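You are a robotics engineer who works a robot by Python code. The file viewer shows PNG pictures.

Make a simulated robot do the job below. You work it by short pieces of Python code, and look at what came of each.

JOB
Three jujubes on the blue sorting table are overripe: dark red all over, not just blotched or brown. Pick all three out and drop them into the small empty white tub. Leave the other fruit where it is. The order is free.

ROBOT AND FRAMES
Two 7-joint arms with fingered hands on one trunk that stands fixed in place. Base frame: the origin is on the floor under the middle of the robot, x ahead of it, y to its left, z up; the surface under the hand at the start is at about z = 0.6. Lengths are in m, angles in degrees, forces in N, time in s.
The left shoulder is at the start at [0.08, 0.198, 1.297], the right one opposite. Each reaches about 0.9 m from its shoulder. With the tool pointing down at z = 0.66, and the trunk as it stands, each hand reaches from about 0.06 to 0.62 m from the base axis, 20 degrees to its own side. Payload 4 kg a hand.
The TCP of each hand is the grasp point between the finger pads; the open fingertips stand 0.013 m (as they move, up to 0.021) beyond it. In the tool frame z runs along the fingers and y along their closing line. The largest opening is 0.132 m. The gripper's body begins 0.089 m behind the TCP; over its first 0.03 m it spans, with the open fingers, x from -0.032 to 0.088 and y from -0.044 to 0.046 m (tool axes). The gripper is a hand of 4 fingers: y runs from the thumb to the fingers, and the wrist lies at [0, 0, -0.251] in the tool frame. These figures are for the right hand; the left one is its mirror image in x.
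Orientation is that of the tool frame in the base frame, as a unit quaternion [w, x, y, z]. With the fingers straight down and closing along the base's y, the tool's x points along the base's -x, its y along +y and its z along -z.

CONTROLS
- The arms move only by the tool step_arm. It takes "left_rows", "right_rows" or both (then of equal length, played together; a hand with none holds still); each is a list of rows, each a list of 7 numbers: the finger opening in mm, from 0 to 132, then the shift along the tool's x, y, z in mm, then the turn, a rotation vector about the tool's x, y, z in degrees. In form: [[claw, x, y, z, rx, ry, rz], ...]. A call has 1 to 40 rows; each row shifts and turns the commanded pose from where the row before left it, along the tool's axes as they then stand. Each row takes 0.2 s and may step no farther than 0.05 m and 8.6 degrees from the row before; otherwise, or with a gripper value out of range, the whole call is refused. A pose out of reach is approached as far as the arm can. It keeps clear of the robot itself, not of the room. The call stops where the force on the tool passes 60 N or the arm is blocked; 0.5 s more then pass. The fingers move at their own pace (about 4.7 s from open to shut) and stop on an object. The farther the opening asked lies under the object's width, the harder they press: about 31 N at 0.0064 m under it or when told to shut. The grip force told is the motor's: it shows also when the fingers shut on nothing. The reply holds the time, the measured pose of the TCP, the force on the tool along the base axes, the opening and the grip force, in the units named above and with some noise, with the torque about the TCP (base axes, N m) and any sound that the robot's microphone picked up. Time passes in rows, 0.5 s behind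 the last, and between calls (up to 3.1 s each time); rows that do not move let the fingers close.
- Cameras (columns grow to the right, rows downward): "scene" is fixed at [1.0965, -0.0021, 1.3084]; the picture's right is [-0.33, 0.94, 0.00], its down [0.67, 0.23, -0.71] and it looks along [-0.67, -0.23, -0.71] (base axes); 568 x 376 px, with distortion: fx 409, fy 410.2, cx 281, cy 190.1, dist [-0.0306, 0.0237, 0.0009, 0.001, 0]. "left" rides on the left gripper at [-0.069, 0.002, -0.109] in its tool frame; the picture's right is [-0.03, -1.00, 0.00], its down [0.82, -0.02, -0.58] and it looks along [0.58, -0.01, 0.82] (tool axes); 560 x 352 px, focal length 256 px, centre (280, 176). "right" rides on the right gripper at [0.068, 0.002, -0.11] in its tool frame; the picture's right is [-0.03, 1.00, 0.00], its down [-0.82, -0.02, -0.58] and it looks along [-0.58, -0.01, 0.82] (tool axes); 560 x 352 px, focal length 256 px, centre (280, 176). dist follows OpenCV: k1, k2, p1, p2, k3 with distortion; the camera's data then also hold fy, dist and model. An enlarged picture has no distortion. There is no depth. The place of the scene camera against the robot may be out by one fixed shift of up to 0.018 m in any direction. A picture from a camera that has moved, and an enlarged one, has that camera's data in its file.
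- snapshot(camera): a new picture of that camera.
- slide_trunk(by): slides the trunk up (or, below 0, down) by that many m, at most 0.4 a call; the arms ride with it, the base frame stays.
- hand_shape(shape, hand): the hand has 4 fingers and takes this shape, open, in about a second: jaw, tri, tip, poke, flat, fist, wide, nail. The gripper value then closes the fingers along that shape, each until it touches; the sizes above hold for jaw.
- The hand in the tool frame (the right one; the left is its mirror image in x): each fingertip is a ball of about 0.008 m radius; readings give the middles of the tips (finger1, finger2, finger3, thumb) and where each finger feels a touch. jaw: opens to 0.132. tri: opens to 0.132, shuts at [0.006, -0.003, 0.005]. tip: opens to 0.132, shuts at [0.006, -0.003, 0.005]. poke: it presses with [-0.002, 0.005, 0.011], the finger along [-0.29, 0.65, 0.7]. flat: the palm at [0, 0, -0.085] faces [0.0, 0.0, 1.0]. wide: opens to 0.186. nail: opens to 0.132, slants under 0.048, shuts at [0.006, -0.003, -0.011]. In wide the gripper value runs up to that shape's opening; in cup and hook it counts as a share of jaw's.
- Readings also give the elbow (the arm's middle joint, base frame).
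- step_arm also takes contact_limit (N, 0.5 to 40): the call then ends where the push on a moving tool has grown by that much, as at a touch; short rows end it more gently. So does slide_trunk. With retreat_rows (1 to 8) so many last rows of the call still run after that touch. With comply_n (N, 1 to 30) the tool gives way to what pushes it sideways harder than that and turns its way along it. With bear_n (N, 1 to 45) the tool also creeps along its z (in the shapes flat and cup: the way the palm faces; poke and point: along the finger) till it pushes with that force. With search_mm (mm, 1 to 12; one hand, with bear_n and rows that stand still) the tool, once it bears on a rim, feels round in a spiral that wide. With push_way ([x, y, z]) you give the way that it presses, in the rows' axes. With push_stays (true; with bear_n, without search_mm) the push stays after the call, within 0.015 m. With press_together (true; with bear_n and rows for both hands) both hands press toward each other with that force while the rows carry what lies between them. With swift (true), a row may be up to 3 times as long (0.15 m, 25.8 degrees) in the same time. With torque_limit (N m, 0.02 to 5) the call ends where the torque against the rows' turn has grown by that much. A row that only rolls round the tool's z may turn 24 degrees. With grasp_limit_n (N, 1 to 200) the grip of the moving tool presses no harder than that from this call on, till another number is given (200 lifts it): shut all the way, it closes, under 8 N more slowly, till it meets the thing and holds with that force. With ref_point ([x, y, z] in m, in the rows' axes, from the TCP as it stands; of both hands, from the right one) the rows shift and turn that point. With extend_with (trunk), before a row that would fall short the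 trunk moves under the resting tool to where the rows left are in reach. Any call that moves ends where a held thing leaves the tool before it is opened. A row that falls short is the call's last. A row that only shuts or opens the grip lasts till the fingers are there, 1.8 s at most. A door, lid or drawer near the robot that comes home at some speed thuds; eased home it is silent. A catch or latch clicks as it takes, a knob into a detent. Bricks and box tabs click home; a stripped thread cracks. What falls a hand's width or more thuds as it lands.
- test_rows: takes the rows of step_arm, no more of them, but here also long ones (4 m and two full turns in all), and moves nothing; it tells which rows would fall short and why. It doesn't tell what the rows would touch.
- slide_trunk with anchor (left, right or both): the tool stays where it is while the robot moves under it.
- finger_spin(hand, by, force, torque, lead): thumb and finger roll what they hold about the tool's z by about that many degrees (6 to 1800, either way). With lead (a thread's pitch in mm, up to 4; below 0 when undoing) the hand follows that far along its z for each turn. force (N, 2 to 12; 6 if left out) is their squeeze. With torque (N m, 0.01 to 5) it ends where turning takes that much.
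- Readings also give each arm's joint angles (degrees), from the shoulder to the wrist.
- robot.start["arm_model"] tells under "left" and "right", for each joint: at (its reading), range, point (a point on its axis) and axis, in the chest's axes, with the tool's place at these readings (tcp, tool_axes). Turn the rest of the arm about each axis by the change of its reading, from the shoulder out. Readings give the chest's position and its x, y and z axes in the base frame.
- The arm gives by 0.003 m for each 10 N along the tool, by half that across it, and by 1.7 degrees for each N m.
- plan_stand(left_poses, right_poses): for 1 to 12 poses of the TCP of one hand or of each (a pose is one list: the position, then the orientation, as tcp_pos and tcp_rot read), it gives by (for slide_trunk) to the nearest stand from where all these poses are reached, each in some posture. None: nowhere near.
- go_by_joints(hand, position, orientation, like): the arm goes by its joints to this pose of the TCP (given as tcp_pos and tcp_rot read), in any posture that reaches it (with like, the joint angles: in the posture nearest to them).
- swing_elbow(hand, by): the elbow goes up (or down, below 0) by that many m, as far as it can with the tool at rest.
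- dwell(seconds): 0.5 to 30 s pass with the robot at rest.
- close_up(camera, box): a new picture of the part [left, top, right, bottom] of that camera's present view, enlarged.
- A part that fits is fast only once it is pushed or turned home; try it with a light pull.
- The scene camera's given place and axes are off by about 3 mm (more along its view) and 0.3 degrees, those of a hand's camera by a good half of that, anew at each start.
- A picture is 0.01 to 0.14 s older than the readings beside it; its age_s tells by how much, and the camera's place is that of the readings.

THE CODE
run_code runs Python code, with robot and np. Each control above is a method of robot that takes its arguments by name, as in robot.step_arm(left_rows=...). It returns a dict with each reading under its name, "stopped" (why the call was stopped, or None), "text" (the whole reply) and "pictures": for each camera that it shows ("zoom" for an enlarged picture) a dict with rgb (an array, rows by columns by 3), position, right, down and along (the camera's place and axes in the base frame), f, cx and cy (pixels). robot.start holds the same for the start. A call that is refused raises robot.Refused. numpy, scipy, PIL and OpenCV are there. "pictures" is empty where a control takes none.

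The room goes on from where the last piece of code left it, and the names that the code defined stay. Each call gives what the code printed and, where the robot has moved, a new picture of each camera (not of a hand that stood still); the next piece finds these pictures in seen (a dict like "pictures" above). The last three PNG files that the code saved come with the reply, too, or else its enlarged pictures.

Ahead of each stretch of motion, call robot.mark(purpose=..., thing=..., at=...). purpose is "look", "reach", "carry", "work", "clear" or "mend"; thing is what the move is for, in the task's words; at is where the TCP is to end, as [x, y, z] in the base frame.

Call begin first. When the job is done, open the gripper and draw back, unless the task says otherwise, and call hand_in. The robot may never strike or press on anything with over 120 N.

Request:
begin()

```text
The code runs in /workdir/runs/start0.
time: 0.0
left_tcp_pos: [0.4583, 0.0312, 0.8702]
left_tcp_rot: [0.0, -0.001, 1.0, 0.0]
left_contact_force: [-0.3, 0.0, -0.3]
left_torque: [-0.03, 0.03, -0.01]
left_gripper_width: 0.1321
left_gripper_force: 0.2
left_shape: jaw
left_fingertips: [[-0.0185, 0.0738, 0.0048], [0.0179, 0.0745, 0.0044], [0.018, -0.0744, 0.0057], [-0.0178, -0.0737, 0.005]]
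left_joint angles: [-23.8, 0.2, 34.1, 83.7, 106.3, 163.3, -139.9]
left_elbow: [0.1939, 0.1455, 1.0107]
right_tcp_pos: [0.3535, -0.2935, 0.901]
right_tcp_rot: [0.0, 0.001, 1.0, -0.001]
right_contact_force: [-0.2, 0.9, 0.4]
right_torque: [-0.01, 0.04, -0.02]
right_gripper_width: 0.1317
right_gripper_force: 0.1
right_shape: jaw
right_fingertips: [[0.0182, 0.0741, 0.0046], [-0.0182, 0.0739, 0.0047], [-0.0182, -0.0742, 0.0049], [0.0175, -0.0738, 0.0045]]
right_joint angles: [19.5, -41.4, 70.3, 89.2, 105.9, 163.9, -3.7]
right_elbow: [0.0803, -0.197, 1.0431]
trunk travel left (down, up): [-0.707, 0.133]
chest position: [0.0024, -0.0007, 1.2967]
chest axes: [[1.0, 0.0002, -0.0015], [-0.0002, 1.0, 0.0006], [0.0015, -0.0006, 1.0]]
at 0 s; pictures: scene, right, left
```

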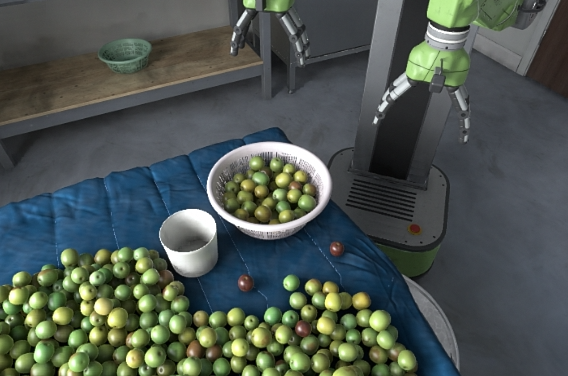

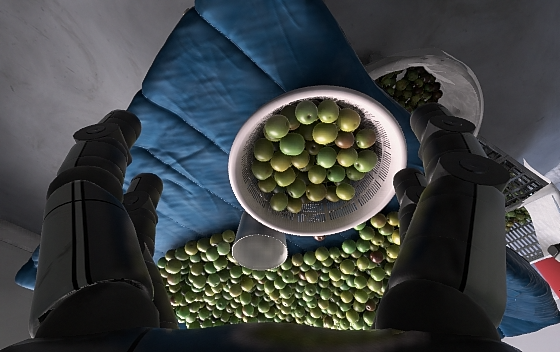

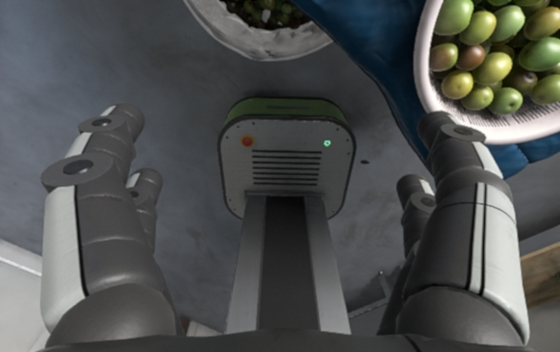

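```python
from PIL import Image
import cv2
print(robot.start.keys())
for k,v in robot.start['pictures'].items():
    print(k,{a:b for a,b in v.items() if a!='rgb'})
print(robot.start['arm_model'])
zs=[]
for i,b in enumerate([[220,220,420,353],[130,270,290,376],[0,230,200,363]]):
    r=robot.close_up(camera='scene',box=b)
    z=r['pictures']['zoom']; zs.append(z)
    print({a:b for a,b in z.items() if a!='rgb'}, z['rgb'].shape)
    Image.fromarray(z['rgb']).save(f'z{i}.png')
```

```text
dict_keys(['stopped', 'text', 'time', 'left_tcp_pos', 'left_tcp_rot', 'left_contact_force', 'left_torque', 'left_gripper_width', 'left_gripper_force', 'left_shape', 'left_fingertips', 'left_joint angles', 'left_elbow', 'right_tcp_pos', 'right_tcp_rot', 'right_contact_force', 'right_torque', 'right_gripper_width', 'right_gripper_force', 'right_shape', 'right_fingertips', 'right_joint angles', 'right_elbow', 'trunk travel left (down, up)', 'chest position', 'chest axes', 'pictures', 'arm_model'])
scene {'position': array([ 1.0965, -0.0021,  1.3084]), 'right': array([-0.3297,  0.9441,  0.    ]), 'down': array([ 0.6678,  0.2333, -0.7068]), 'along': array([-0.6673, -0.2331, -0.7074]), 'f': 409.0, 'cx': 281.0, 'cy': 190.1, 'fy': 410.2, 'dist': array([-0.0306,  0.0237,  0.0009,  0.001 ,  0.    ]), 'model': 'radial', 'age_s': 0.044}
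right {'position': array([ 0.2837, -0.2916,  1.011 ]), 'right': array([0.0252, 0.9997, 0.0019]), 'down': array([ 0.8162, -0.0216,  0.5774]), 'along': array([ 0.5773, -0.0129, -0.8164]), 'f': 256.1, 'cx': 280.0, 'cy': 176.0, 'age_s': 0.02}
left {'position': array([0.5275, 0.0331, 0.9778]), 'right': array([ 0.0271, -0.9997, -0.0013]), 'down': array([-0.8152, -0.0229,  0.5788]), 'along': array([-0.5786, -0.0147, -0.8156]), 'f': 256.1, 'cx': 280.0, 'cy': 176.0, 'age_s': 0.037}
{'left': {'at': [-23.77, 0.2, 34.08, 83.67, 106.31, 163.34, -139.9], 'range': [[-107.0, 107.0], [-66.0, 124.0], [-26.0, 95.0], [2.0, 147.0], [-164.0, 164.0], [-164.0, 164.0], [-172.0, 172.0]], 'point': [[0.0779, 0.1983, 0.1002], [0.0781, 0.1983, 0.0001], [0.0789, 0.1979, -0.1678], [0.1929, 0.1478, -0.2861], [0.2872, 0.1062, -0.272], [0.4548, 0.0324, -0.1744], [0.455, 0.0324, -0.2444]], 'axis': [[-0.0015, 0.0006, 1.0], [-0.403, -0.9152, -0.0001], [-0.403, -0.9152, -0.0001], [-0.403, -0.9152, -0.0001], [-0.8077, 0.3557, -0.4702], [-0.6637, 0.5579, 0.4984], [-0.0022, 0.0007, 1.0]], 'slides': [False, False, False, False, False, False, False], 'tcp': [0.4553, 0.0322, -0.4258], 'tool_axes': [[-1.0, -0.0003, -0.0021], [-0.0003, 1.0, -0.0007], [0.0022, -0.0007, -1.0]]}, 'right': {'at': [19.51, -41.44, 70.31, 89.22, 105.85, 163.86, -3.67], 'range': [[-107.0, 107.0], [-66.0, 124.0], [-26.0, 95.0], [2.0, 147.0], [-164.0, 164.0], [-164.0, 164.0], [-172.0, 172.0]], 'point': [[0.0779, -0.1967, 0.1004], [0.0781, -0.1968, 0.0004], [-0.0265, -0.1597, -0.1257], [0.0799, -0.1974, -0.2552], [0.177, -0.2318, -0.2408], [0.3494, -0.2929, -0.1428], [0.3496, -0.2929, -0.2128]], 'axis': [[0.0015, -0.0006, -1.0], [-0.3339, -0.9426, 0.0001], [-0.3339, -0.9426, 0.0001], [-0.3339, -0.9426, 0.0001], [0.8309, -0.2943, 0.4723], [0.8654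, -0.0557, -0.498], [0.0024, -0.0005, -1.0]], 'slides': [False, False, False, False, False, False, False], 'tcp': [0.35, -0.293, -0.3942], 'tool_axes': [[-1.0, 0.0, -0.0024], [0.0, 1.0, -0.0005], [0.0024, -0.0005, -1.0]]}}
{'position': array([ 1.0965, -0.0021,  1.3084]), 'right': array([-0.3297,  0.9441,  0.    ]), 'down': array([ 0.6678,  0.2333, -0.7068]), 'along': array([-0.6673, -0.2331, -0.7074]), 'f': 1154.9, 'cx': 173.4, 'cy': -84.3, 'age_s': 0.044} (377, 568, 3)
{'position': array([ 1.0965, -0.0021,  1.3084]), 'right': array([-0.3297,  0.9441,  0.    ]), 'down': array([ 0.6678,  0.2333, -0.7068]), 'along': array([-0.6673, -0.2331, -0.7074]), 'f': 1440.1, 'cx': 536.3, 'cy': -280.8, 'age_s': 0.044} (377, 568, 3)
{'position': array([ 1.0965, -0.0021,  1.3084]), 'right': array([-0.3297,  0.9441,  0.    ]), 'down': array([ 0.6678,  0.2333, -0.7068]), 'along': array([-0.6673, -0.2331, -0.7074]), 'f': 1143.7, 'cx': 794.9, 'cy': -110.7, 'age_s': 0.044} (377, 568, 3)
at 0 s; pictures: z0.png, z1.png, z2.png
```

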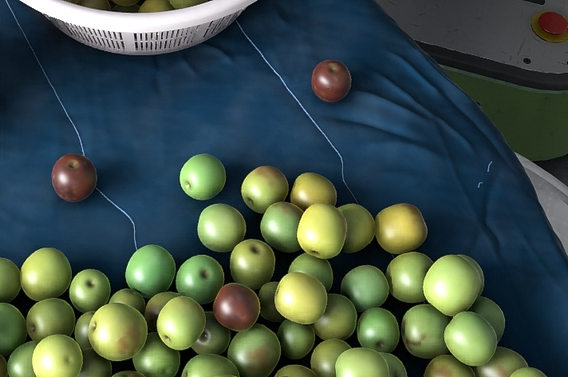

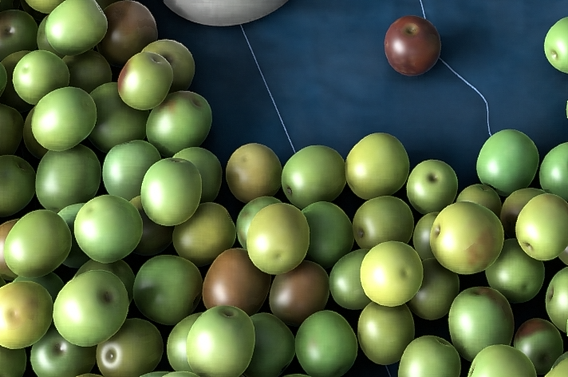

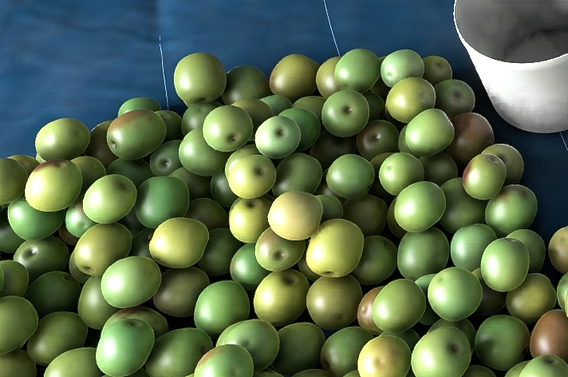

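```python
def zoom(cam,b,name=None):
    z=robot.close_up(camera=cam,box=b)['pictures']['zoom']
    if name: Image.fromarray(z['rgb']).save(name)
    return z
zA=zoom('scene',[290,217,384,279]); zB=zoom('scene',[199,253,293,315]); zC=zoom('scene',[255,298,349,360])
zT=zoom('scene',[130,200,250,280])
Image.fromarray(np.vstack([np.hstack([zA['rgb'][:370],zB['rgb'][:370]]),np.hstack([zC['rgb'][:370],zT['rgb'][:370]])])).save('a.png')
zR1=zoom('right',[280,200,420,330],'b.png')
zR2=zoom('right',[150,210,300,330],'c.png')
for z in (zA,zB,zC,zT,zR1,zR2): print(z['rgb'].shape,z['f'],z['cx'],z['cy'])
```

```text
(377, 568, 3) 2465.5 -54.2 -160.2
(377, 568, 3) 2463.4 495.7 -377.1
(377, 568, 3) 2461.2 157.4 -647.6
(377, 568, 3) 1920.1 713.1 -46.4
(352, 560, 3) 693.5 90.5 -65.0
(352, 560, 3) 751.3 441.3 -99.7
at 0 s; pictures: a.png, b.png, c.png
```

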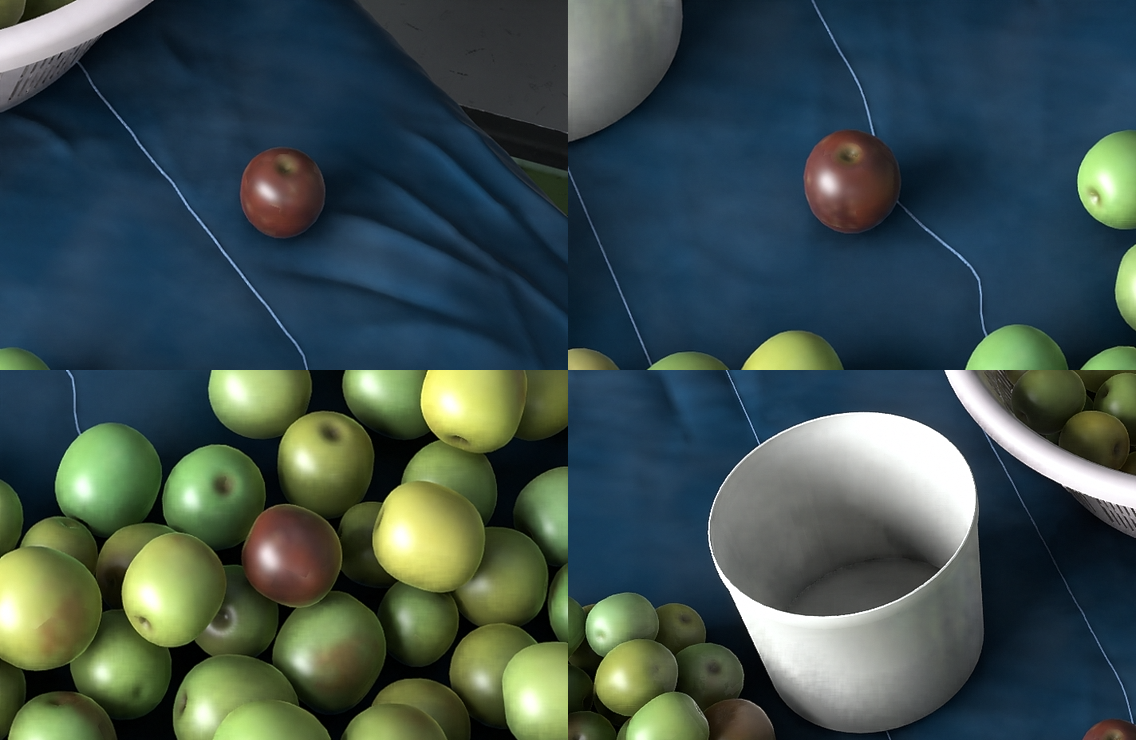

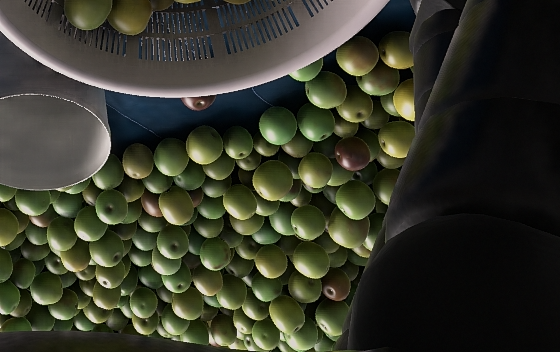

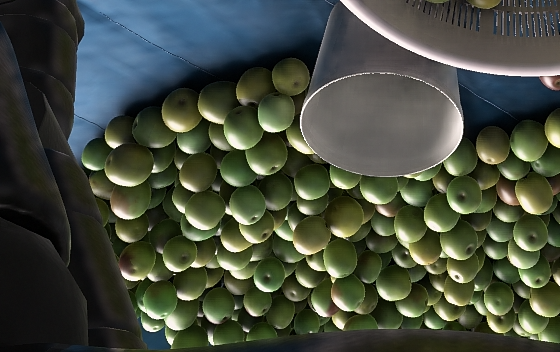

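```python
def ray(p,u,v):
    if 'dist' in p:
        K=np.array([[p['f'],0,p['cx']],[0,p['fy'],p['cy']],[0,0,1]])
        x,y=cv2.undistortPoints(np.array([[[u,v]]],float),K,np.array(p['dist']))[0,0]
    else:
        x,y=(u-p['cx'])/p['f'],(v-p['cy'])/p['f']
    d=p['right']*x+p['down']*y+p['along']
    return np.array(p['position']),d/np.linalg.norm(d)
def onz(p,u,v,z):
    o,d=ray(p,u,v); return o+d*(z-o[2])/d[2]
def tri(*rs):
    A=np.zeros((3,3));b=np.zeros(3)
    for o,d in rs:
        M=np.eye(3)-np.outer(d,d);A+=M;b+=M@o
    x=np.linalg.solve(A,b)
    return x,[round(float(np.linalg.norm(np.cross(x-o,d))),4) for o,d in rs]
def proj(p,X):
    d=np.array(X)-p['position'];z=d@p['along']
    return np.array([p['cx']+p['f']*(d@p['right'])/z,p['cy']+p['f']*(d@p['down'])/z]).T
np.set_printoptions(precision=4,suppress=True)
print('C',tri(ray(zC,292,185),ray(zR1,352,154)))
print('B',tri(ray(zB,852-568,181),ray(zR1,198,94)))
print('tub',tri(ray(zT,842-568,514-370),ray(zR2,382,124)))
for z in (0.6,0.615,0.63):
    print(z,onz(zA,283,192,z),onz(zB,284,181,z),onz(zC,292,185,z))
zR3=zoom('right',[325,245,419,320],'a.png')
zR4=zoom('right',[240,85,400,225],'b.png')
zS=zoom('scene',[205,135,335,235],'c.png')
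```

```text
C (array([ 0.7748, -0.0787,  0.6418]), [0.0048, 0.0048])
B (array([ 0.714 , -0.2111,  0.6267]), [0.0037, 0.0037])
tub (array([ 0.6826, -0.3386,  0.6963]), [0.001, 0.001])
0.6 [ 0.5558 -0.064   0.6   ] [ 0.6983 -0.2155  0.6   ] [ 0.7527 -0.0788  0.6   ]
0.615 [ 0.5673 -0.0627  0.615 ] [ 0.7067 -0.211   0.615 ] [ 0.7599 -0.0772  0.615 ]
0.63 [ 0.5787 -0.0614  0.63  ] [ 0.7151 -0.2065  0.63  ] [ 0.7672 -0.0756  0.63  ]
at 0 s; pictures: a.png, b.png, c.png
```

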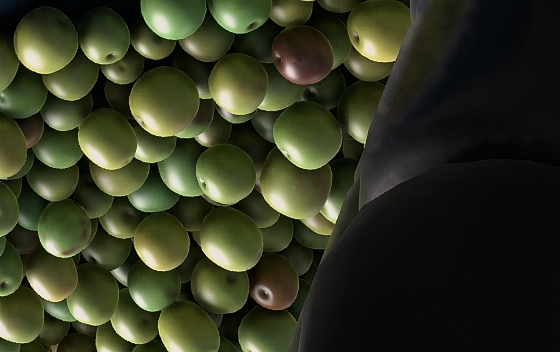

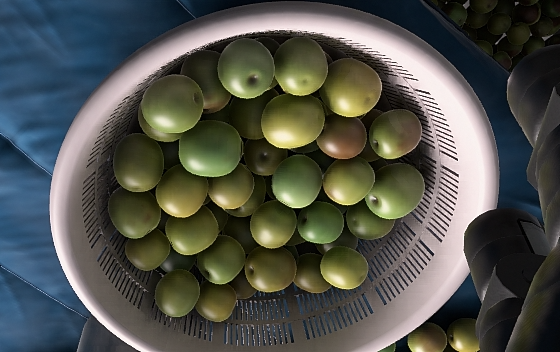

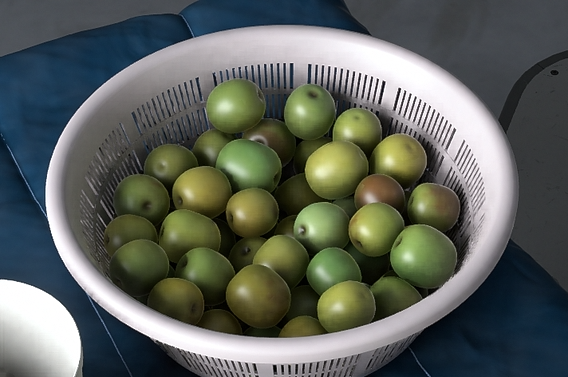

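```python
zL=zoom('left',[400,0,560,150],'a.png')
zR5=zoom('right',[345,222,425,285],'b.png')
zH=zoom('scene',[215,0,485,160],'c.png')
for z in (zL,zR5,zH): print(z['rgb'].shape,z['f'],z['cx'],z['cy'])
```

```text
(352, 560, 3) 601.0 -97.1 413.0
(352, 560, 3) 1431.0 -306.7 -257.0
(377, 568, 3) 853.4 138.9 401.2
at 0 s; pictures: a.png, b.png, c.png
```

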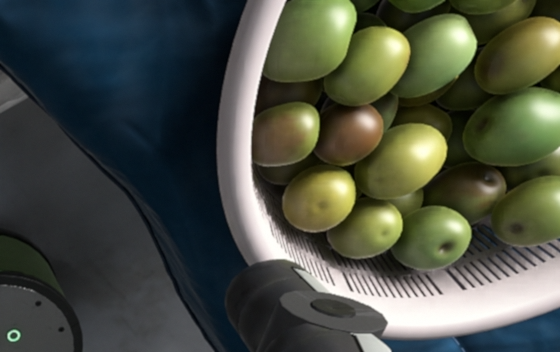

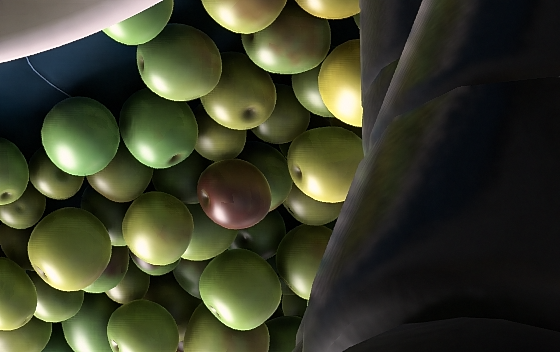

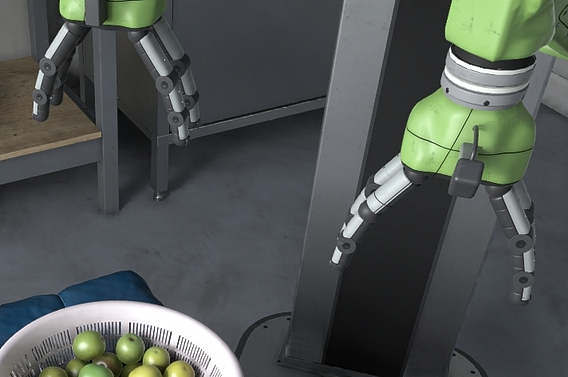

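```python
from scipy.optimize import least_squares
from scipy.spatial.transform import Rotation as Rot
# left, right, scene
M=[((348,134),(343,137),(380,195)),((401,161),(293,121),(337,169)),((319,198),(351,88),(398,160)),((365,228),(301,66),(357,131)),((431,238),(246,67),(310,111)),((366,65),(348,181),(377,230)),((432,56),(297,180),(322,229)),((285,134),(395,134),(434,208))]
P=[]
for l,r,s in M:
    X,e=tri(ray(zL,*l),ray(zR4,*r)); o,d=ray(zS,*s)
    v=X-o; print(X,e,v-d*(v@d)); P.append((X,d))
st=robot.start
def Rq(q): return Rot.from_quat([q[1],q[2],q[3],q[0]])
for h in('left','right'):
    for t in st[h+'_fingertips']:
        X=np.array(st[h+'_tcp_pos'])+Rq(st[h+'_tcp_rot']).apply(t); print(h,X,proj(zH,X))
N={'C':((292,185),(234,194)),'yellow':((428,167),(326,164)),'L':((174,219),(157,228)),'gb':((214,126),(159,128)),'gb2':((109,109),(80,136)),'olive':((326,94),(238,91)),'LL':((40,237),(69,249)),'under':((329,281),(205,235))}
for k,(a,b) in N.items():
    X,e=tri(ray(zC,*a),ray(zR5,*b)); o,d=ray(zC,*a); v=X-o; print(k,X,e,2*(v-d*(v@d)))
```

```text
[ 0.4727 -0.193   0.648 ] [0.0001, 0.0001] [ 0.0109 -0.0038 -0.0096]
[ 0.4607 -0.2255  0.6488] [0.0004, 0.0004] [ 0.0112 -0.0047 -0.0095]
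[ 0.4406 -0.1921  0.6474] [0.0004, 0.0004] [ 0.0115 -0.0041 -0.0106]
[ 0.4256 -0.2235  0.6486] [0.0004, 0.0004] [ 0.0117 -0.0038 -0.011 ]
[ 0.4231 -0.2565  0.6553] [0.0007, 0.0007] [ 0.0111 -0.0048 -0.01  ]
[ 0.5033 -0.1864  0.6504] [0.0002, 0.0002] [ 0.0112 -0.005  -0.0091]
[ 0.5064 -0.2191  0.6445] [0.0011, 0.0011] [ 0.0107 -0.0048 -0.0083]
[ 0.4716 -0.1609  0.6482] [0.0004, 0.0004] [ 0.0105 -0.0054 -0.0089]
left [0.4767 0.105  0.8654] [510.2859 309.0234]
left [0.4403 0.1057 0.8658] [512.8836 283.3142]
left [ 0.4404 -0.0432  0.8645] [337.8102 251.0516]
left [ 0.4762 -0.0425  0.8652] [331.6148 273.3702]
right [ 0.3354 -0.2194  0.8963] [184.8717 132.5315]
right [ 0.3718 -0.2196  0.8962] [173.5493 149.7976]
right [ 0.3716 -0.3677  0.8962] [ 33.591  125.3925]
right [ 0.3359 -0.3673  0.8966] [ 48.1755 109.5215]
C [ 0.7746 -0.0785  0.6416] [0.0045, 0.0045] [ 0.0031 -0.0084 -0.0006]
yellow [ 0.757  -0.044   0.6414] [0.0055, 0.0055] [ 0.004  -0.0101 -0.0015]
L [ 0.7952 -0.1069  0.6421] [0.0043, 0.0043] [ 0.0028 -0.008  -0.0001]
gb [ 0.7552 -0.1077  0.6232] [0.0041, 0.0041] [ 0.0027 -0.0077 -0.0002]
gb2 [ 0.7599 -0.1394  0.6226] [0.004, 0.004] [ 0.0025 -0.0076  0.0002]
olive [ 0.7342 -0.0791  0.6228] [0.0042, 0.0042] [ 0.003  -0.0079 -0.0008]
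LL [ 0.8115 -0.1411  0.6399] [0.004, 0.004] [ 0.0025 -0.0077  0.0005]
under [ 0.8015 -0.0723  0.6397] [0.0168, 0.0168] [ 0.0107 -0.0317 -0.0023]
at 0 s; pictures: none, as the robot has not moved
```

```python
def sray(p,u,v,s=None):
    o,d=ray(p,u,v); return o+(SH if s is None else s),d
def resid(rs):
    X,_=tri(*rs); return np.concatenate([np.cross(X-o,d) for o,d in rs])
tips=[((0.4767,0.105,0.8654),(521,297)),((0.4762,-0.0425,0.8652),(337,262)),((0.3718,-0.2196,0.8962),(181,138)),((0.3716,-0.3677,0.8962),(40,114))]
def f(s):
    out=[]
    for l,r,c in M: out.append(resid([ray(zL,*l),ray(zR4,*r),sray(zS,*c,s)]))
    for k,(a,b) in N.items():
        if k!='under': out.append(resid([sray(zC,*a,s),ray(zR5,*b)]))
    for X,uv in tips:
        o,d=sray(zH,*uv,s); out.append(np.cross(np.array(X)-o,d))
    return np.concatenate(out)
r=least_squares(f,np.zeros(3)); SH=r.x; print(SH,np.std(r.fun))
for k,(a,b) in N.items(): print(k,tri(sray(zC,*a),ray(zR5,*b)))
print('B',tri(sray(zB,284,181),ray(zR1,198,94)))
def sonz(p,u,v,z):
    o,d=sray(p,u,v); return o+d*(z-o[2])/d[2]
print(sonz(zA,283,192,.616),sonz(zB,284,181,.616))
def fitc(obs,x0):
    def g(x):
        out=[]
        for fn,p,pts in obs:
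            for u,v in pts:
                X=fn(p,u,v,x[2]); out.append(np.hypot(*(X[:2]-x[:2]))-x[3])
        return out
    r=least_squares(g,x0); return r.x,np.std(r.fun)
print('tub',fitc([(sonz,zT,[(141,160),(295,42),(408,125),(250,246),(180,83),(373,198)]),(onz,zR2,[(301,122),(463,124),(380,72),(385,177)])],[.68,-.34,.7,.05]))
print('basket',fitc([(sonz,zS,[(46,198),(285,25),(518,190),(285,364)]),(onz,zR4,[(50,205),(305,2),(499,175)]),(onz,zR1,[(195,97)]),(onz,zL,[(217,140),(460,338),(246,0)])],[.48,-.24,.7,.12]))
for uv in [(283,128),(330,205),(400,272),(460,370)]: print(sonz(st['pictures']['scene'],*uv,0.6))
```

```text
[ 0.0119 -0.0041 -0.0072] 0.0005437975880931831
C (array([ 0.7849, -0.0787,  0.6346]), [0.0003, 0.0003])
yellow (array([ 0.7669, -0.044 ,  0.6343]), [0.001, 0.001])
L (array([ 0.806 , -0.1072,  0.6352]), [0.0004, 0.0004])
gb (array([ 0.7655, -0.108 ,  0.6157]), [0.0001, 0.0001])
gb2 (array([ 0.7704, -0.14  ,  0.6151]), [0.0003, 0.0003])
olive (array([ 0.7441, -0.0793,  0.6152]), [0.0001, 0.0001])
LL (array([ 0.8225, -0.1417,  0.6331]), [0.0005, 0.0005])
under (array([ 0.812 , -0.0725,  0.6328]), [0.0127, 0.0127])
B (array([ 0.7247, -0.2124,  0.6184]), [0.0005, 0.0005])
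[ 0.5854 -0.0661  0.616 ] [ 0.7232 -0.2126  0.616 ]
tub (array([ 0.6934, -0.3409,  0.6915,  0.0538]), np.float64(0.00037571835196477865))
basket (array([ 0.5134, -0.24  ,  0.6878,  0.1366]), np.float64(0.0015169062852784855))
[ 0.2088 -0.3144  0.6   ]
[ 0.4555 -0.1128  0.6   ]
[0.588  0.0672 0.6   ]
[0.7521 0.1902 0.6   ]
at 0 s; pictures: none, as the robot has not moved
```

```python
A=np.array([.585,-.066,.615]);B=np.array([.723,-.2126,.616]);C=np.array([.785,-.079,.6346]);TUB=np.array([.6934,-.341,.6915])
R0=Rot.from_quat([0,1,0,0])
def ori(yaw,tilt,az=0):
    # yaw about vertical, then lean fingers toward azimuth az
    ax=np.array([np.sin(np.radians(az)),-np.cos(np.radians(az)),0])
    return Rot.from_rotvec(ax*np.radians(tilt))*Rot.from_euler('z',yaw,degrees=True)*R0
def qw(R): q=R.as_quat(); return [float(q[3]),*map(float,q[:3])]
def pose(p,R): return [*map(float,p)]+qw(R)
print(ori(0,20).as_matrix())
for n,p,az in(('A',A,15),('B',B,0),('C',C,10),('T',TUB,-13)):
    for t in(0,10,15,20,25,30):
        r=robot.plan_stand(right_poses=[pose(p,ori(150,t,az))])
        print(n,t,r['text'].replace('\n',' ')[:200])
```

```text
[[-0.9397  0.      0.342 ]
 [ 0.      1.      0.    ]
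 [-0.342   0.     -0.9397]]
A 0 by: -0.4
A 10 by: -0.3
A 15 by: -0.2
A 20 by: -0.2
A 25 by: -0.2
A 30 by: -0.2
B 0 by: None
B 10 by: -0.4
B 15 by: -0.4
B 20 by: -0.4
B 25 by: -0.4
B 30 by: -0.4
C 0 by: None
C 10 by: None
C 15 by: None
C 20 by: None
C 25 by: -0.4
C 30 by: -0.4
T 0 by: None
T 10 by: -0.3
T 15 by: -0.3
T 20 by: -0.3
T 25 by: -0.3
T 30 by: -0.3
at 0 s; pictures: scene
```

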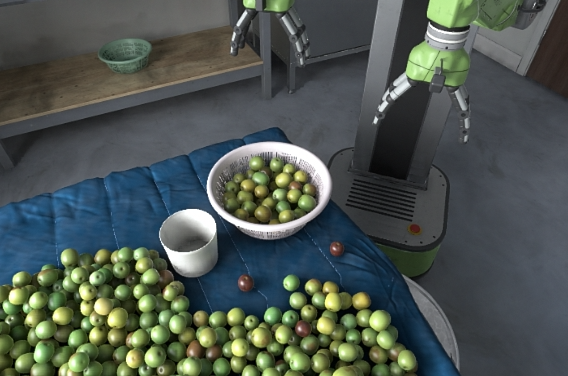

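```python
AM=st['arm_model']
def fk(h,q,cz=1.2967):
    m=AM[h]; R=np.eye(3); t=np.zeros(3); pts=[]
    for a,p,ax,qi in zip(m['at'],m['point'],m['axis'],q):
        p=np.array(p); ax=np.array(ax)/np.linalg.norm(ax)
        pts.append(R@p+t)
        Ri=Rot.from_rotvec(ax*np.radians(qi-a)).as_matrix()
        t=R@(p-Ri@p)+t; R=R@Ri
    c=np.array([.0024,-.0007,cz])
    return R@np.array(m['tcp'])+t+c, Rot.from_matrix(R@np.array(m['tool_axes']).T), np.array(pts)+c
def ik(h,p,R,cz,q0=None):
    m=AM[h]; q0=np.array(m['at'] if q0 is None else q0,float); rg=np.array(m['range'])
    def g(q):
        x,r,_=fk(h,q,cz); return np.r_[(x-p)*1000,(r*R.inv()).as_rotvec()*300,(q-q0)*.01]
    r=least_squares(g,np.clip(q0,rg[:,0]+2.1,rg[:,1]-2.1),bounds=(rg[:,0]+2,rg[:,1]-2))
    return r.x,np.linalg.norm(r.fun[:6])
np.set_printoptions(precision=3,suppress=True,linewidth=200)
for dz in(-.3,-.35,-.4):
  for n,p,az,ts in(('A',A,15,(0,10,20)),('B',B,0,(10,15,20)),('C',C,10,(20,25,30)),('T',TUB+[0,0,.05],-13,(10,15))):
    for t in ts:
        q0=np.array(AM['right']['at']);q0[6]=-100
        q,e=ik('right',p,ori(120,t,az),1.2967+dz,q0)
        pts=fk('right',q,1.2967+dz)[2]
        print(dz,n,t,q.round(0),round(e,1),pts[3],pts[4],pts[5])
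```

```text
-0.3 A 0 [-15.  22.  35.  55. 120. 148. -75.] 0.0 [ 0.299 -0.141  0.783] [ 0.399 -0.114  0.787] [ 0.585 -0.066  0.866]
-0.3 A 10 [-15.  12.  40.  65. 129. 136. -66.] 0.0 [ 0.263 -0.15   0.758] [ 0.363 -0.124  0.769] [ 0.543 -0.077  0.863]
-0.3 A 20 [-15.   2.  43.  73. 138. 122. -58.] 0.0 [ 0.226 -0.16   0.737] [ 0.326 -0.134  0.752] [ 0.502 -0.088  0.851]
-0.3 B 10 [  1.  48.  15.  37. 145. 110. -67.] 0.0 [ 0.373 -0.205  0.844] [ 0.475 -0.207  0.826] [ 0.679 -0.213  0.864]
-0.3 B 15 [  2.  40.  22.  42. 146. 108. -66.] 0.0 [ 0.353 -0.205  0.82 ] [ 0.457 -0.207  0.809] [ 0.658 -0.213  0.859]
-0.3 B 20 [  2.  33.  26.  47. 148. 104. -64.] 0.0 [ 0.334 -0.204  0.801] [ 0.438 -0.207  0.794] [ 0.637 -0.213  0.852]
-0.3 C 20 [ -9.  66.  -0.  26. 155.  86. -45.] 0.0 [ 0.398 -0.144  0.895] [ 0.496 -0.128  0.863] [ 0.7   -0.094  0.871]
-0.3 C 25 [ -9.  53.  11.  34. 155.  87. -46.] 0.0 [ 0.377 -0.148  0.855] [ 0.478 -0.131  0.833] [ 0.68  -0.097  0.862]
-0.3 C 30 [ -9.  44.  17.  40. 156.  84. -45.] 0.0 [ 0.359 -0.151  0.828] [ 0.46  -0.134  0.812] [ 0.661 -0.101  0.852]
-0.3 T 10 [ 13.  49.  27.  41. 128. 137. -95.] 0.0 [ 0.371 -0.266  0.881] [ 0.471 -0.289  0.894] [ 0.651 -0.331  0.989]
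-0.3 T 15 [ 13.  42.  32.  46. 131. 134. -93.] 0.0 [ 0.356 -0.262  0.86 ] [ 0.456 -0.286  0.879] [ 0.63  -0.326  0.984]
-0.35 A 0 [-15.  23.  43.  52. 108. 162. -88.] 0.0 [ 0.307 -0.139  0.757] [ 0.407 -0.112  0.77 ] [ 0.585 -0.066  0.866]
-0.35 A 10 [-15.  14.  44.  65. 119. 149. -76.] 0.0 [ 0.276 -0.147  0.726] [ 0.375 -0.121  0.749] [ 0.543 -0.077  0.863]
-0.35 A 20 [-15.   4.  47.  75. 131. 134. -65.] 0.0 [ 0.242 -0.156  0.702] [ 0.339 -0.131  0.73 ] [ 0.502 -0.088  0.851]
-0.35 B 10 [  1.  49.  19.  39. 140. 120. -72.] 0.0 [ 0.377 -0.205  0.809] [ 0.481 -0.208  0.803] [ 0.679 -0.213  0.864]
-0.35 B 15 [  2.  41.  25.  44. 141. 117. -71.] 0.0 [ 0.36  -0.205  0.786] [ 0.463 -0.208  0.786] [ 0.658 -0.213  0.859]
-0.35 B 20 [  2.  34.  29.  49. 143. 114. -69.] 0.0 [ 0.342 -0.205  0.767] [ 0.446 -0.207  0.772] [ 0.637 -0.213  0.852]
-0.35 C 20 [ -9.  64.   6.  30. 151.  96. -50.] 0.0 [ 0.398 -0.144  0.852] [ 0.499 -0.128  0.834] [ 0.7   -0.094  0.871]
-0.35 C 25 [ -9.  53.  15.  37. 151.  96. -50.] 0.0 [ 0.381 -0.147  0.818] [ 0.483 -0.13   0.809] [ 0.68  -0.097  0.862]
-0.35 C 30 [ -9.  45.  20.  42. 152.  93. -48.] 0.0 [ 0.364 -0.15   0.793] [ 0.466 -0.133  0.788] [ 0.661 -0.101  0.852]
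-0.35 T 10 [  13.   54.   28.   39.  122.  145. -101.] 0.0 [ 0.379 -0.267  0.86 ] [ 0.479 -0.291  0.881] [ 0.651 -0.331  0.989]
-0.35 T 15 [ 13.  47.  34.  45. 125. 142. -99.] 0.0 [ 0.366 -0.265  0.839] [ 0.464 -0.288  0.865] [ 0.63  -0.326  0.984]
-0.4 A 0 [-15.  22.  61.  34. 108. 162. -88.] 0.0 [ 0.307 -0.138  0.757] [ 0.407 -0.112  0.77 ] [ 0.585 -0.066  0.866]
-0.4 A 10 [-15.  15.  52.  60. 108. 162. -88.] 0.0 [ 0.288 -0.144  0.705] [ 0.384 -0.119  0.736] [ 0.543 -0.077  0.863]
-0.4 A 20 [-15.   8.  50.  74. 121. 147. -75.] 0.0 [ 0.26  -0.151  0.673] [ 0.353 -0.127  0.712] [ 0.502 -0.088  0.851]
-0.4 B 10 [  1.  52.  21.  39. 134. 129. -77.] 0.0 [ 0.384 -0.205  0.78 ] [ 0.488 -0.208  0.784] [ 0.679 -0.213  0.864]
-0.4 B 15 [  2.  44.  27.  45. 136. 126. -76.] 0.0 [ 0.368 -0.205  0.757] [ 0.472 -0.208  0.768] [ 0.658 -0.213  0.859]
-0.4 B 20 [  2.  37.  32.  50. 138. 122. -74.] 0.0 [ 0.352 -0.205  0.737] [ 0.455 -0.208  0.753] [ 0.637 -0.213  0.852]
-0.4 C 20 [ -9.  66.   9.  31. 148. 104. -53.] 0.0 [ 0.401 -0.144  0.821] [ 0.504 -0.127  0.813] [ 0.7   -0.094  0.871]
-0.4 C 25 [ -9.  56.  17.  38. 148. 104. -53.] 0.0 [ 0.386 -0.147  0.788] [ 0.489 -0.129  0.789] [ 0.68  -0.097  0.862]
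-0.4 C 30 [ -9.  48.  23.  43. 149. 101. -52.] 0.0 [ 0.371 -0.149  0.762] [ 0.474 -0.132  0.769] [ 0.661 -0.101  0.852]
-0.4 T 10 [  13.   60.   29.   36.  116.  153. -107.] 0.0 [ 0.386 -0.269  0.845] [ 0.484 -0.292  0.871] [ 0.651 -0.331  0.989]
-0.4 T 15 [  13.   53.   34.   41.  118.  150. -105.] 0.0 [ 0.376 -0.267  0.823] [ 0.472 -0.289  0.855] [ 0.63  -0.326  0.984]
at 0 s; pictures: none, as the robot has not moved
```

```python
robot.mark(purpose='reach',thing='overripe jujube beside the tub',at=B.tolist())
S=robot.hand_shape(shape='tip',hand='right'); print(S['text'])
```

```text
time: 0.9
left_tcp_pos: [0.458, 0.0312, 0.8706]
left_tcp_rot: [-0.001, -0.001, 1.0, 0.001]
left_contact_force: [-0.7, 1.0, -1.5]
left_torque: [0.02, 0.0, 0.0]
left_gripper_width: 0.1321
left_gripper_force: 0.1
left_shape: jaw
left_fingertips: [[-0.0185, 0.0738, 0.0048], [0.0179, 0.0745, 0.0044], [0.018, -0.0744, 0.0057], [-0.0178, -0.0737, 0.005]]
left_joint angles: [-23.8, 0.0, 34.4, 83.5, 106.1, 163.6, -140.1]
left_elbow: [0.1939, 0.1455, 1.0107]
right_tcp_pos: [0.3531, -0.2935, 0.9013]
right_tcp_rot: [-0.001, 0.001, 1.0, 0.0]
right_contact_force: [0.0, 0.6, -0.2]
right_torque: [-0.02, -0.01, -0.03]
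right_gripper_width: 0.1317
right_gripper_force: 0.0
right_shape: tip
right_fingertips: [[0.0182, 0.0741, 0.0046], [-0.0182, 0.0739, 0.0047], [-0.0182, -0.0742, 0.0049], [0.0175, -0.0738, 0.0045]]
right_joint angles: [19.5, -41.6, 70.6, 89.1, 105.8, 164.0, -3.8]
right_elbow: [0.0803, -0.197, 1.0431]
trunk travel left (down, up): [-0.707, 0.133]
chest position: [0.0024, -0.0008, 1.2967]
chest axes: [[1.0, 0.0, -0.0015], [0.0, 1.0, 0.0006], [0.0015, -0.0006, 1.0]]
at 1 s; pictures: scene
```

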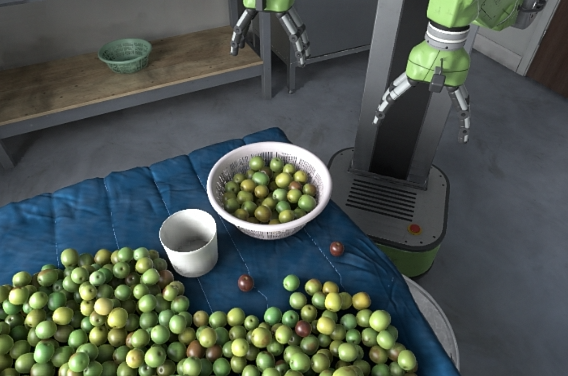

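```python
ps=st['pictures']
print('sack',fitc([(sonz,ps['scene'],[(406,276),(440,308),(460,360)]),(onz,ps['right'],[(370,60),(440,52),(484,105)]),(onz,ps['left'],[(186,2),(215,42),(262,62),(330,43)])],[.6,.1,.3,.2]))
from scipy.spatial.transform import Slerp
from scipy.special import comb
def cur(h='right'): return np.array(S[h+'_tcp_pos']),Rq(S[h+'_tcp_rot'])
def bez(P,t):
    P=np.array(P,float);n=len(P)-1
    return sum(comb(n,i)*np.outer((1-t)**(n-i)*t**i,P[i]) for i in range(n+1))
def path(ctrl,R1,n=None,h='right',step=.035,start=None,rspan=(0,1)):
    p0,Ra=cur(h) if start is None else start
    t=np.linspace(0,1,400);X=bez([p0]+list(ctrl),t)
    s=np.r_[0,np.cumsum(np.linalg.norm(np.diff(X,axis=0),axis=1))]
    ang=np.degrees((Ra.inv()*R1).magnitude())/(rspan[1]-rspan[0])
    if n is None: n=int(np.ceil(max(s[-1]/step,ang/7.8)*1.3))+0
    n=max(n,2)
    u=np.linspace(0,1,n+1);u=0.5*u+0.5*(3*u*u-2*u**3)
    Pp=np.array([np.interp(u*s[-1],s,X[:,i]) for i in range(3)]).T
    Rs=Slerp([0,1],Rot.concatenate([Ra,R1]))(np.clip((u-rspan[0])/(rspan[1]-rspan[0]),0,1))
    return Pp,Rs
def torows(pr,claw):
    Pp,Rs=pr;rows=[]
    for i in range(1,len(Pp)):
        d=Rs[i-1].inv().apply(Pp[i]-Pp[i-1])*1000
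        r=np.degrees((Rs[i-1].inv()*Rs[i]).as_rotvec())
        rows.append([float(claw),*map(float,d),*map(float,r)])
    return rows
def show():
    print('stopped',S['stopped'])
    print('\n'.join(l for l in S['text'].split('\n') if not l.startswith('left_') and not l.startswith('chest axes')))
RB=ori(-135,14,0)
rr=torows(path([[.69,-.2126,1.03]],RB,n=22),56)
lr=torows(path([[.46,.34,.89]],ori(44,0),n=22,h='left'),132)
print(robot.test_rows(left_rows=lr,right_rows=rr)['text'])
```

```text
sack (array([0.615, 0.043, 0.338, 0.22 ]), np.float64(0.004865574780029188))
every row is in reach
left fingertips at the last pose, as now bent (base frame): [[0.421, 0.406, 0.884], [0.395, 0.381, 0.884], [0.498, 0.275, 0.885], [0.524, 0.3, 0.884]]
right fingertips at the last pose, as now bent (base frame): [[0.753, -0.252, 1.043], [0.728, -0.277, 1.037], [0.626, -0.173, 1.011], [0.651, -0.147, 1.017]]
at 1 s; pictures: scene
```

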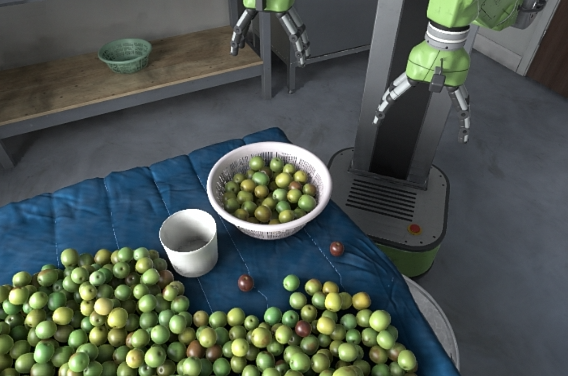

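```python
robot.mark(purpose='reach',thing='overripe jujube beside the tub',at=[.69,-.2126,1.03])
S=robot.step_arm(left_rows=lr,right_rows=rr); print(S['text'])
```

```text
time: 6.3
left_tcp_pos: [0.4611, 0.3413, 0.8885]
left_tcp_rot: [-0.002, -0.373, 0.928, -0.001]
left_contact_force: [-0.5, -0.3, 0.0]
left_torque: [-0.05, 0.02, 0.0]
left_gripper_width: 0.1321
left_gripper_force: 0.0
left_shape: jaw
left_fingertips: [[-0.0185, 0.0738, 0.0048], [0.0179, 0.0745, 0.0044], [0.018, -0.0744, 0.0057], [-0.0178, -0.0737, 0.005]]
left_joint angles: [20.8, -6.6, 47.4, 77.0, 106.9, 162.8, -140.1]
left_elbow: [0.1909, 0.2401, 1.0297]
right_tcp_pos: [0.689, -0.2122, 1.0328]
right_tcp_rot: [0.047, 0.916, 0.381, 0.114]
right_contact_force: [-0.1, 0.4, 0.9]
right_torque: [0.0, 0.01, 0.02]
right_gripper_width: 0.0558
right_gripper_force: 0.0
right_shape: tip
right_fingertips: [[0.0183, 0.036, 0.0051], [-0.0186, 0.0362, 0.0052], [-0.0188, -0.0365, 0.005], [0.0183, -0.0354, 0.0051]]
right_joint angles: [1.6, 46.2, 9.3, 72.2, 119.2, 149.3, 162.3]
right_elbow: [0.3617, -0.2064, 1.119]
left joints allow a turn about the tool's z of: [60.0, -310.0]
right joints allow a turn about the tool's z of: [10.0, -360.0]
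trunk travel left (down, up): [-0.707, 0.133]
chest position: [0.0038, -0.0001, 1.3]
chest axes: [[1.0, 0.0, -0.0029], [0.0, 1.0, -0.0004], [0.0029, 0.0004, 1.0]]
at 6 s; pictures: scene, right, left
```

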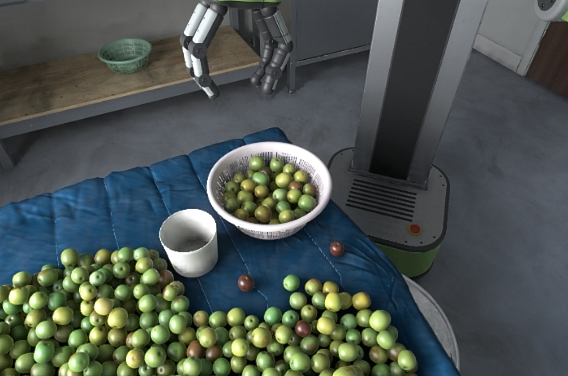

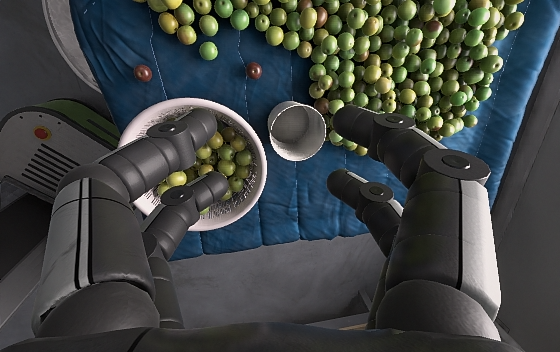

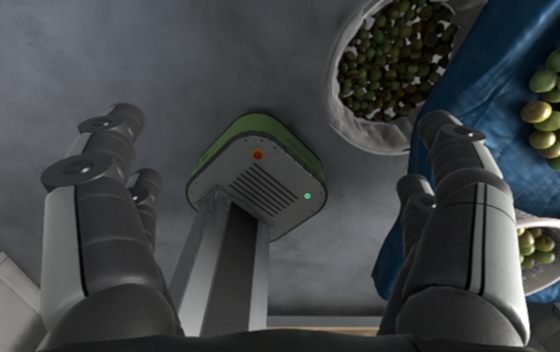

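```python
p1=seen['right']
z1A=zoom('right',[96,43,190,102]); z1B=zoom('right',[207,41,301,100]); z1T=zoom('right',[240,95,354,167]); z1H=zoom('right',[260,0,400,88])
Image.fromarray(np.vstack([np.hstack([z1A['rgb'],z1B['rgb']]),np.hstack([z1T['rgb'],z1H['rgb']])])).save('a.png')
def test(p,R):
    p0,Ra=cur(); row=[56,*map(float,Ra.inv().apply(np.array(p)-p0)*1000),*map(float,np.degrees((Ra.inv()*R).as_rotvec()))]
    return robot.test_rows(right_rows=[row])['text'].split('\nright fing')[0][:230]
for dz in(.26,.30,.34):
    for t in(8,10,14): print(dz,'B',t,test(B+[0,0,dz],ori(-135,t,0)))
    for t in(20,23,26,29): print(dz,'C',t,test(C+[0,0,dz],ori(-60,t,10)))
```

```text
0.26 B 8 right hand would fall short: row 1 (row 1: joint 7 at its end (1 is at the shoulder); short by 0.107 m and 4.0 degrees; another posture of the arm reaches the last pose; with extend_with the robot looks for a place from which the 
0.26 B 10 right hand would fall short: row 1 (row 1: joint 7 at its end (1 is at the shoulder); short by 0.108 m and 3.0 degrees; another posture of the arm reaches the last pose; with extend_with the robot looks for a place from which the 
0.26 B 14 right hand would fall short: row 1 (row 1: joint 7 at its end (1 is at the shoulder); short by 0.111 m and 0.0 degrees; another posture of the arm reaches the last pose; with extend_with the robot looks for a place from which the 
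0.26 C 20 right hand would fall short: row 1 (row 1: the arm is stretched; short by 0.005 m and 1.0 degrees; the last pose is in reach with the trunk moved by -0.05 m; with extend_with the robot looks for a place from which the rows are in 
0.26 C 23 every row is in reach
0.26 C 26 every row is in reach
0.26 C 29 every row is in reach
0.3 B 8 right hand would fall short: row 1 (row 1: joint 7 at its end (1 is at the shoulder); short by 0.07 m and 3.0 degrees; another posture of the arm reaches the last pose; with extend_with the robot looks for a place from which the r
0.3 B 10 right hand would fall short: row 1 (row 1: joint 7 at its end (1 is at the shoulder); short by 0.072 m and 2.0 degrees; another posture of the arm reaches the last pose; with extend_with the robot looks for a place from which the 
0.3 B 14 right hand would fall short: row 1 (row 1: joint 7 at its end (1 is at the shoulder); short by 0.076 m and 0.0 degrees; another posture of the arm reaches the last pose; with extend_with the robot looks for a place from which the 
0.3 C 20 every row is in reach
0.3 C 23 every row is in reach
0.3 C 26 every row is in reach
0.3 C 29 every row is in reach
0.34 B 8 right hand would fall short: row 1 (row 1: joint 7 at its end (1 is at the shoulder); short by 0.037 m and 3.0 degrees; another posture of the arm reaches the last pose; with extend_with the robot looks for a place from which the 
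0.34 B 10 right hand would fall short: row 1 (row 1: joint 7 at its end (1 is at the shoulder); short by 0.038 m and 2.0 degrees; another posture of the arm reaches the last pose; with extend_with the robot looks for a place from which the 
0.34 B 14 right hand would fall short: row 1 (row 1: joint 7 at its end (1 is at the shoulder); short by 0.042 m and 0.0 degrees; another posture of the arm reaches the last pose; with extend_with the robot looks for a place from which the 
0.34 C 20 every row is in reach
0.34 C 23 every row is in reach
0.34 C 26 every row is in reach
0.34 C 29 every row is in reach
at 6 s; pictures: scene, a.png
```

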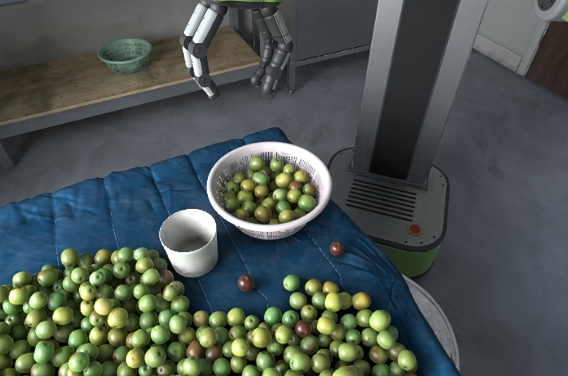

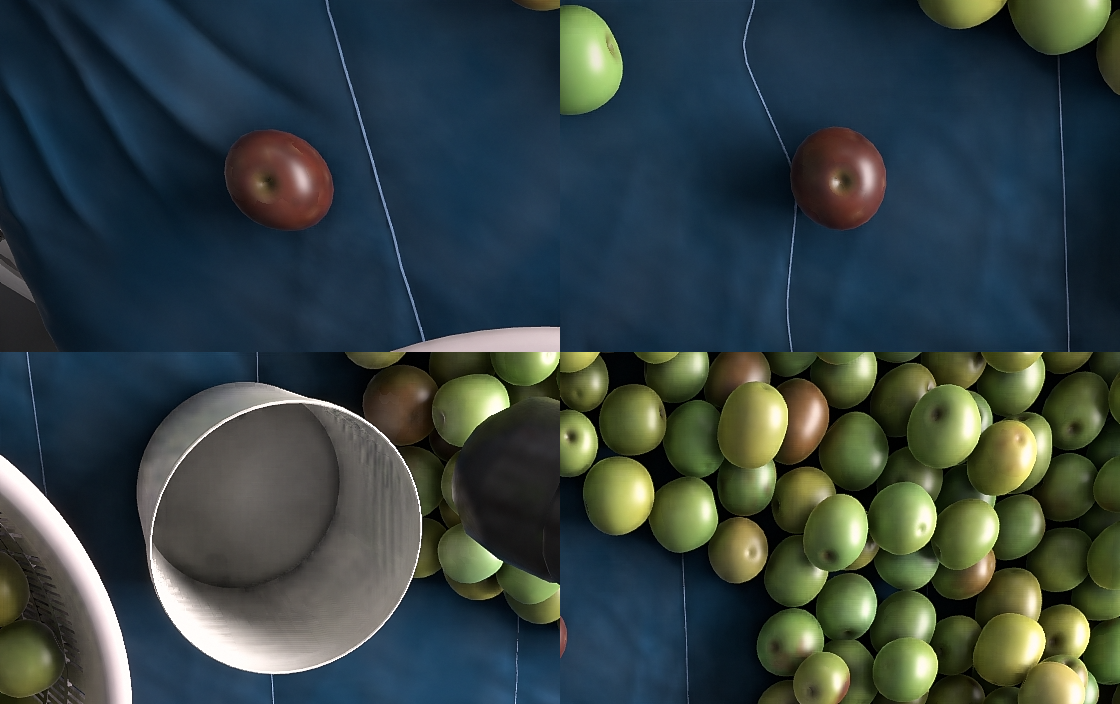

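```python
print('A',tri(sray(zA,283,192),ray(z1A,279,180)))
print('B',tri(sray(zB,284,181),ray(z1B,278.5,178)))
print('tub',fitc([(sonz,zT,[(141,160),(295,42),(408,125),(250,246),(180,83),(373,198)]),(onz,zR2,[(301,122),(463,124),(380,72),(385,177)]),(onz,z1T,[(148,190),(421,172),(285,48),(285,321)])],[.68,-.34,.7,.05]))
for y in(-105,-110,-115,-120):
  for t in(8,12):
    q,e=ik('right',B+[0,0,.29],ori(y,t,0),1.3,S['right_joint angles'])
    print(y,t,q.round(),round(e,1),test(B+[0,0,.29],ori(y,t,0)))
```

```text
A (array([ 0.582, -0.065,  0.613]), [0.0013, 0.0013])
B (array([ 0.721, -0.212,  0.612]), [0.0016, 0.0016])
tub (array([ 0.693, -0.34 ,  0.692,  0.054]), np.float64(0.0014205857418972594))
-105 8 [  1.  59.  -6.  45. 144. 111. 158.] 0.0 every row is in reach
-105 12 [  1.  53.  -3.  54. 144. 111. 157.] 0.0 every row is in reach
-110 8 [  1.  59.  -6.  45. 144. 111. 163.] 0.0 every row is in reach
-110 12 [  1.  53.  -4.  54. 144. 111. 162.] 0.0 every row is in reach
-115 8 [  1.  59.  -6.  45. 144. 111. 168.] 0.0 every row is in reach
-115 12 [  1.  53.  -4.  54. 144. 111. 167.] 0.0 every row is in reach
-120 8 [  2.  61. -12.  53. 143. 114. 170.] 7.3 every row is in reach
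-120 12 [  2.  56. -12.  61. 143. 114. 170.] 7.2 every row is in reach
at 6 s; pictures: scene
```

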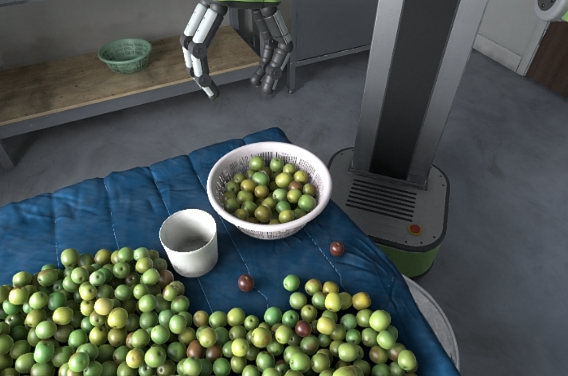

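```python
zh=zoom('scene',[150,0,330,119])
im=cv2.resize(zh['rgb'],None,fx=2,fy=2,interpolation=cv2.INTER_CUBIC)
p,R=cur()
for sx in(1,-1):
  for sy in(1,-1):
    for (y,z,r) in[(.036,.005,.008),(.046,-.02,.010),(.052,-.048,.012),(.035,-.089,.013)]:
        X=p+R.apply([.018*sx,y*sy,z])-SH; uv=proj(zh,X)*2; rad=2*r*zh['f']/((X-zh['position'])@zh['along'])
        cv2.circle(im,tuple(int(a) for a in uv),int(rad),(255,0,0) if sx>0 else (255,255,0),1)
Image.fromarray(im).save('a.png')
```

```text
at 6 s; pictures: a.png
```

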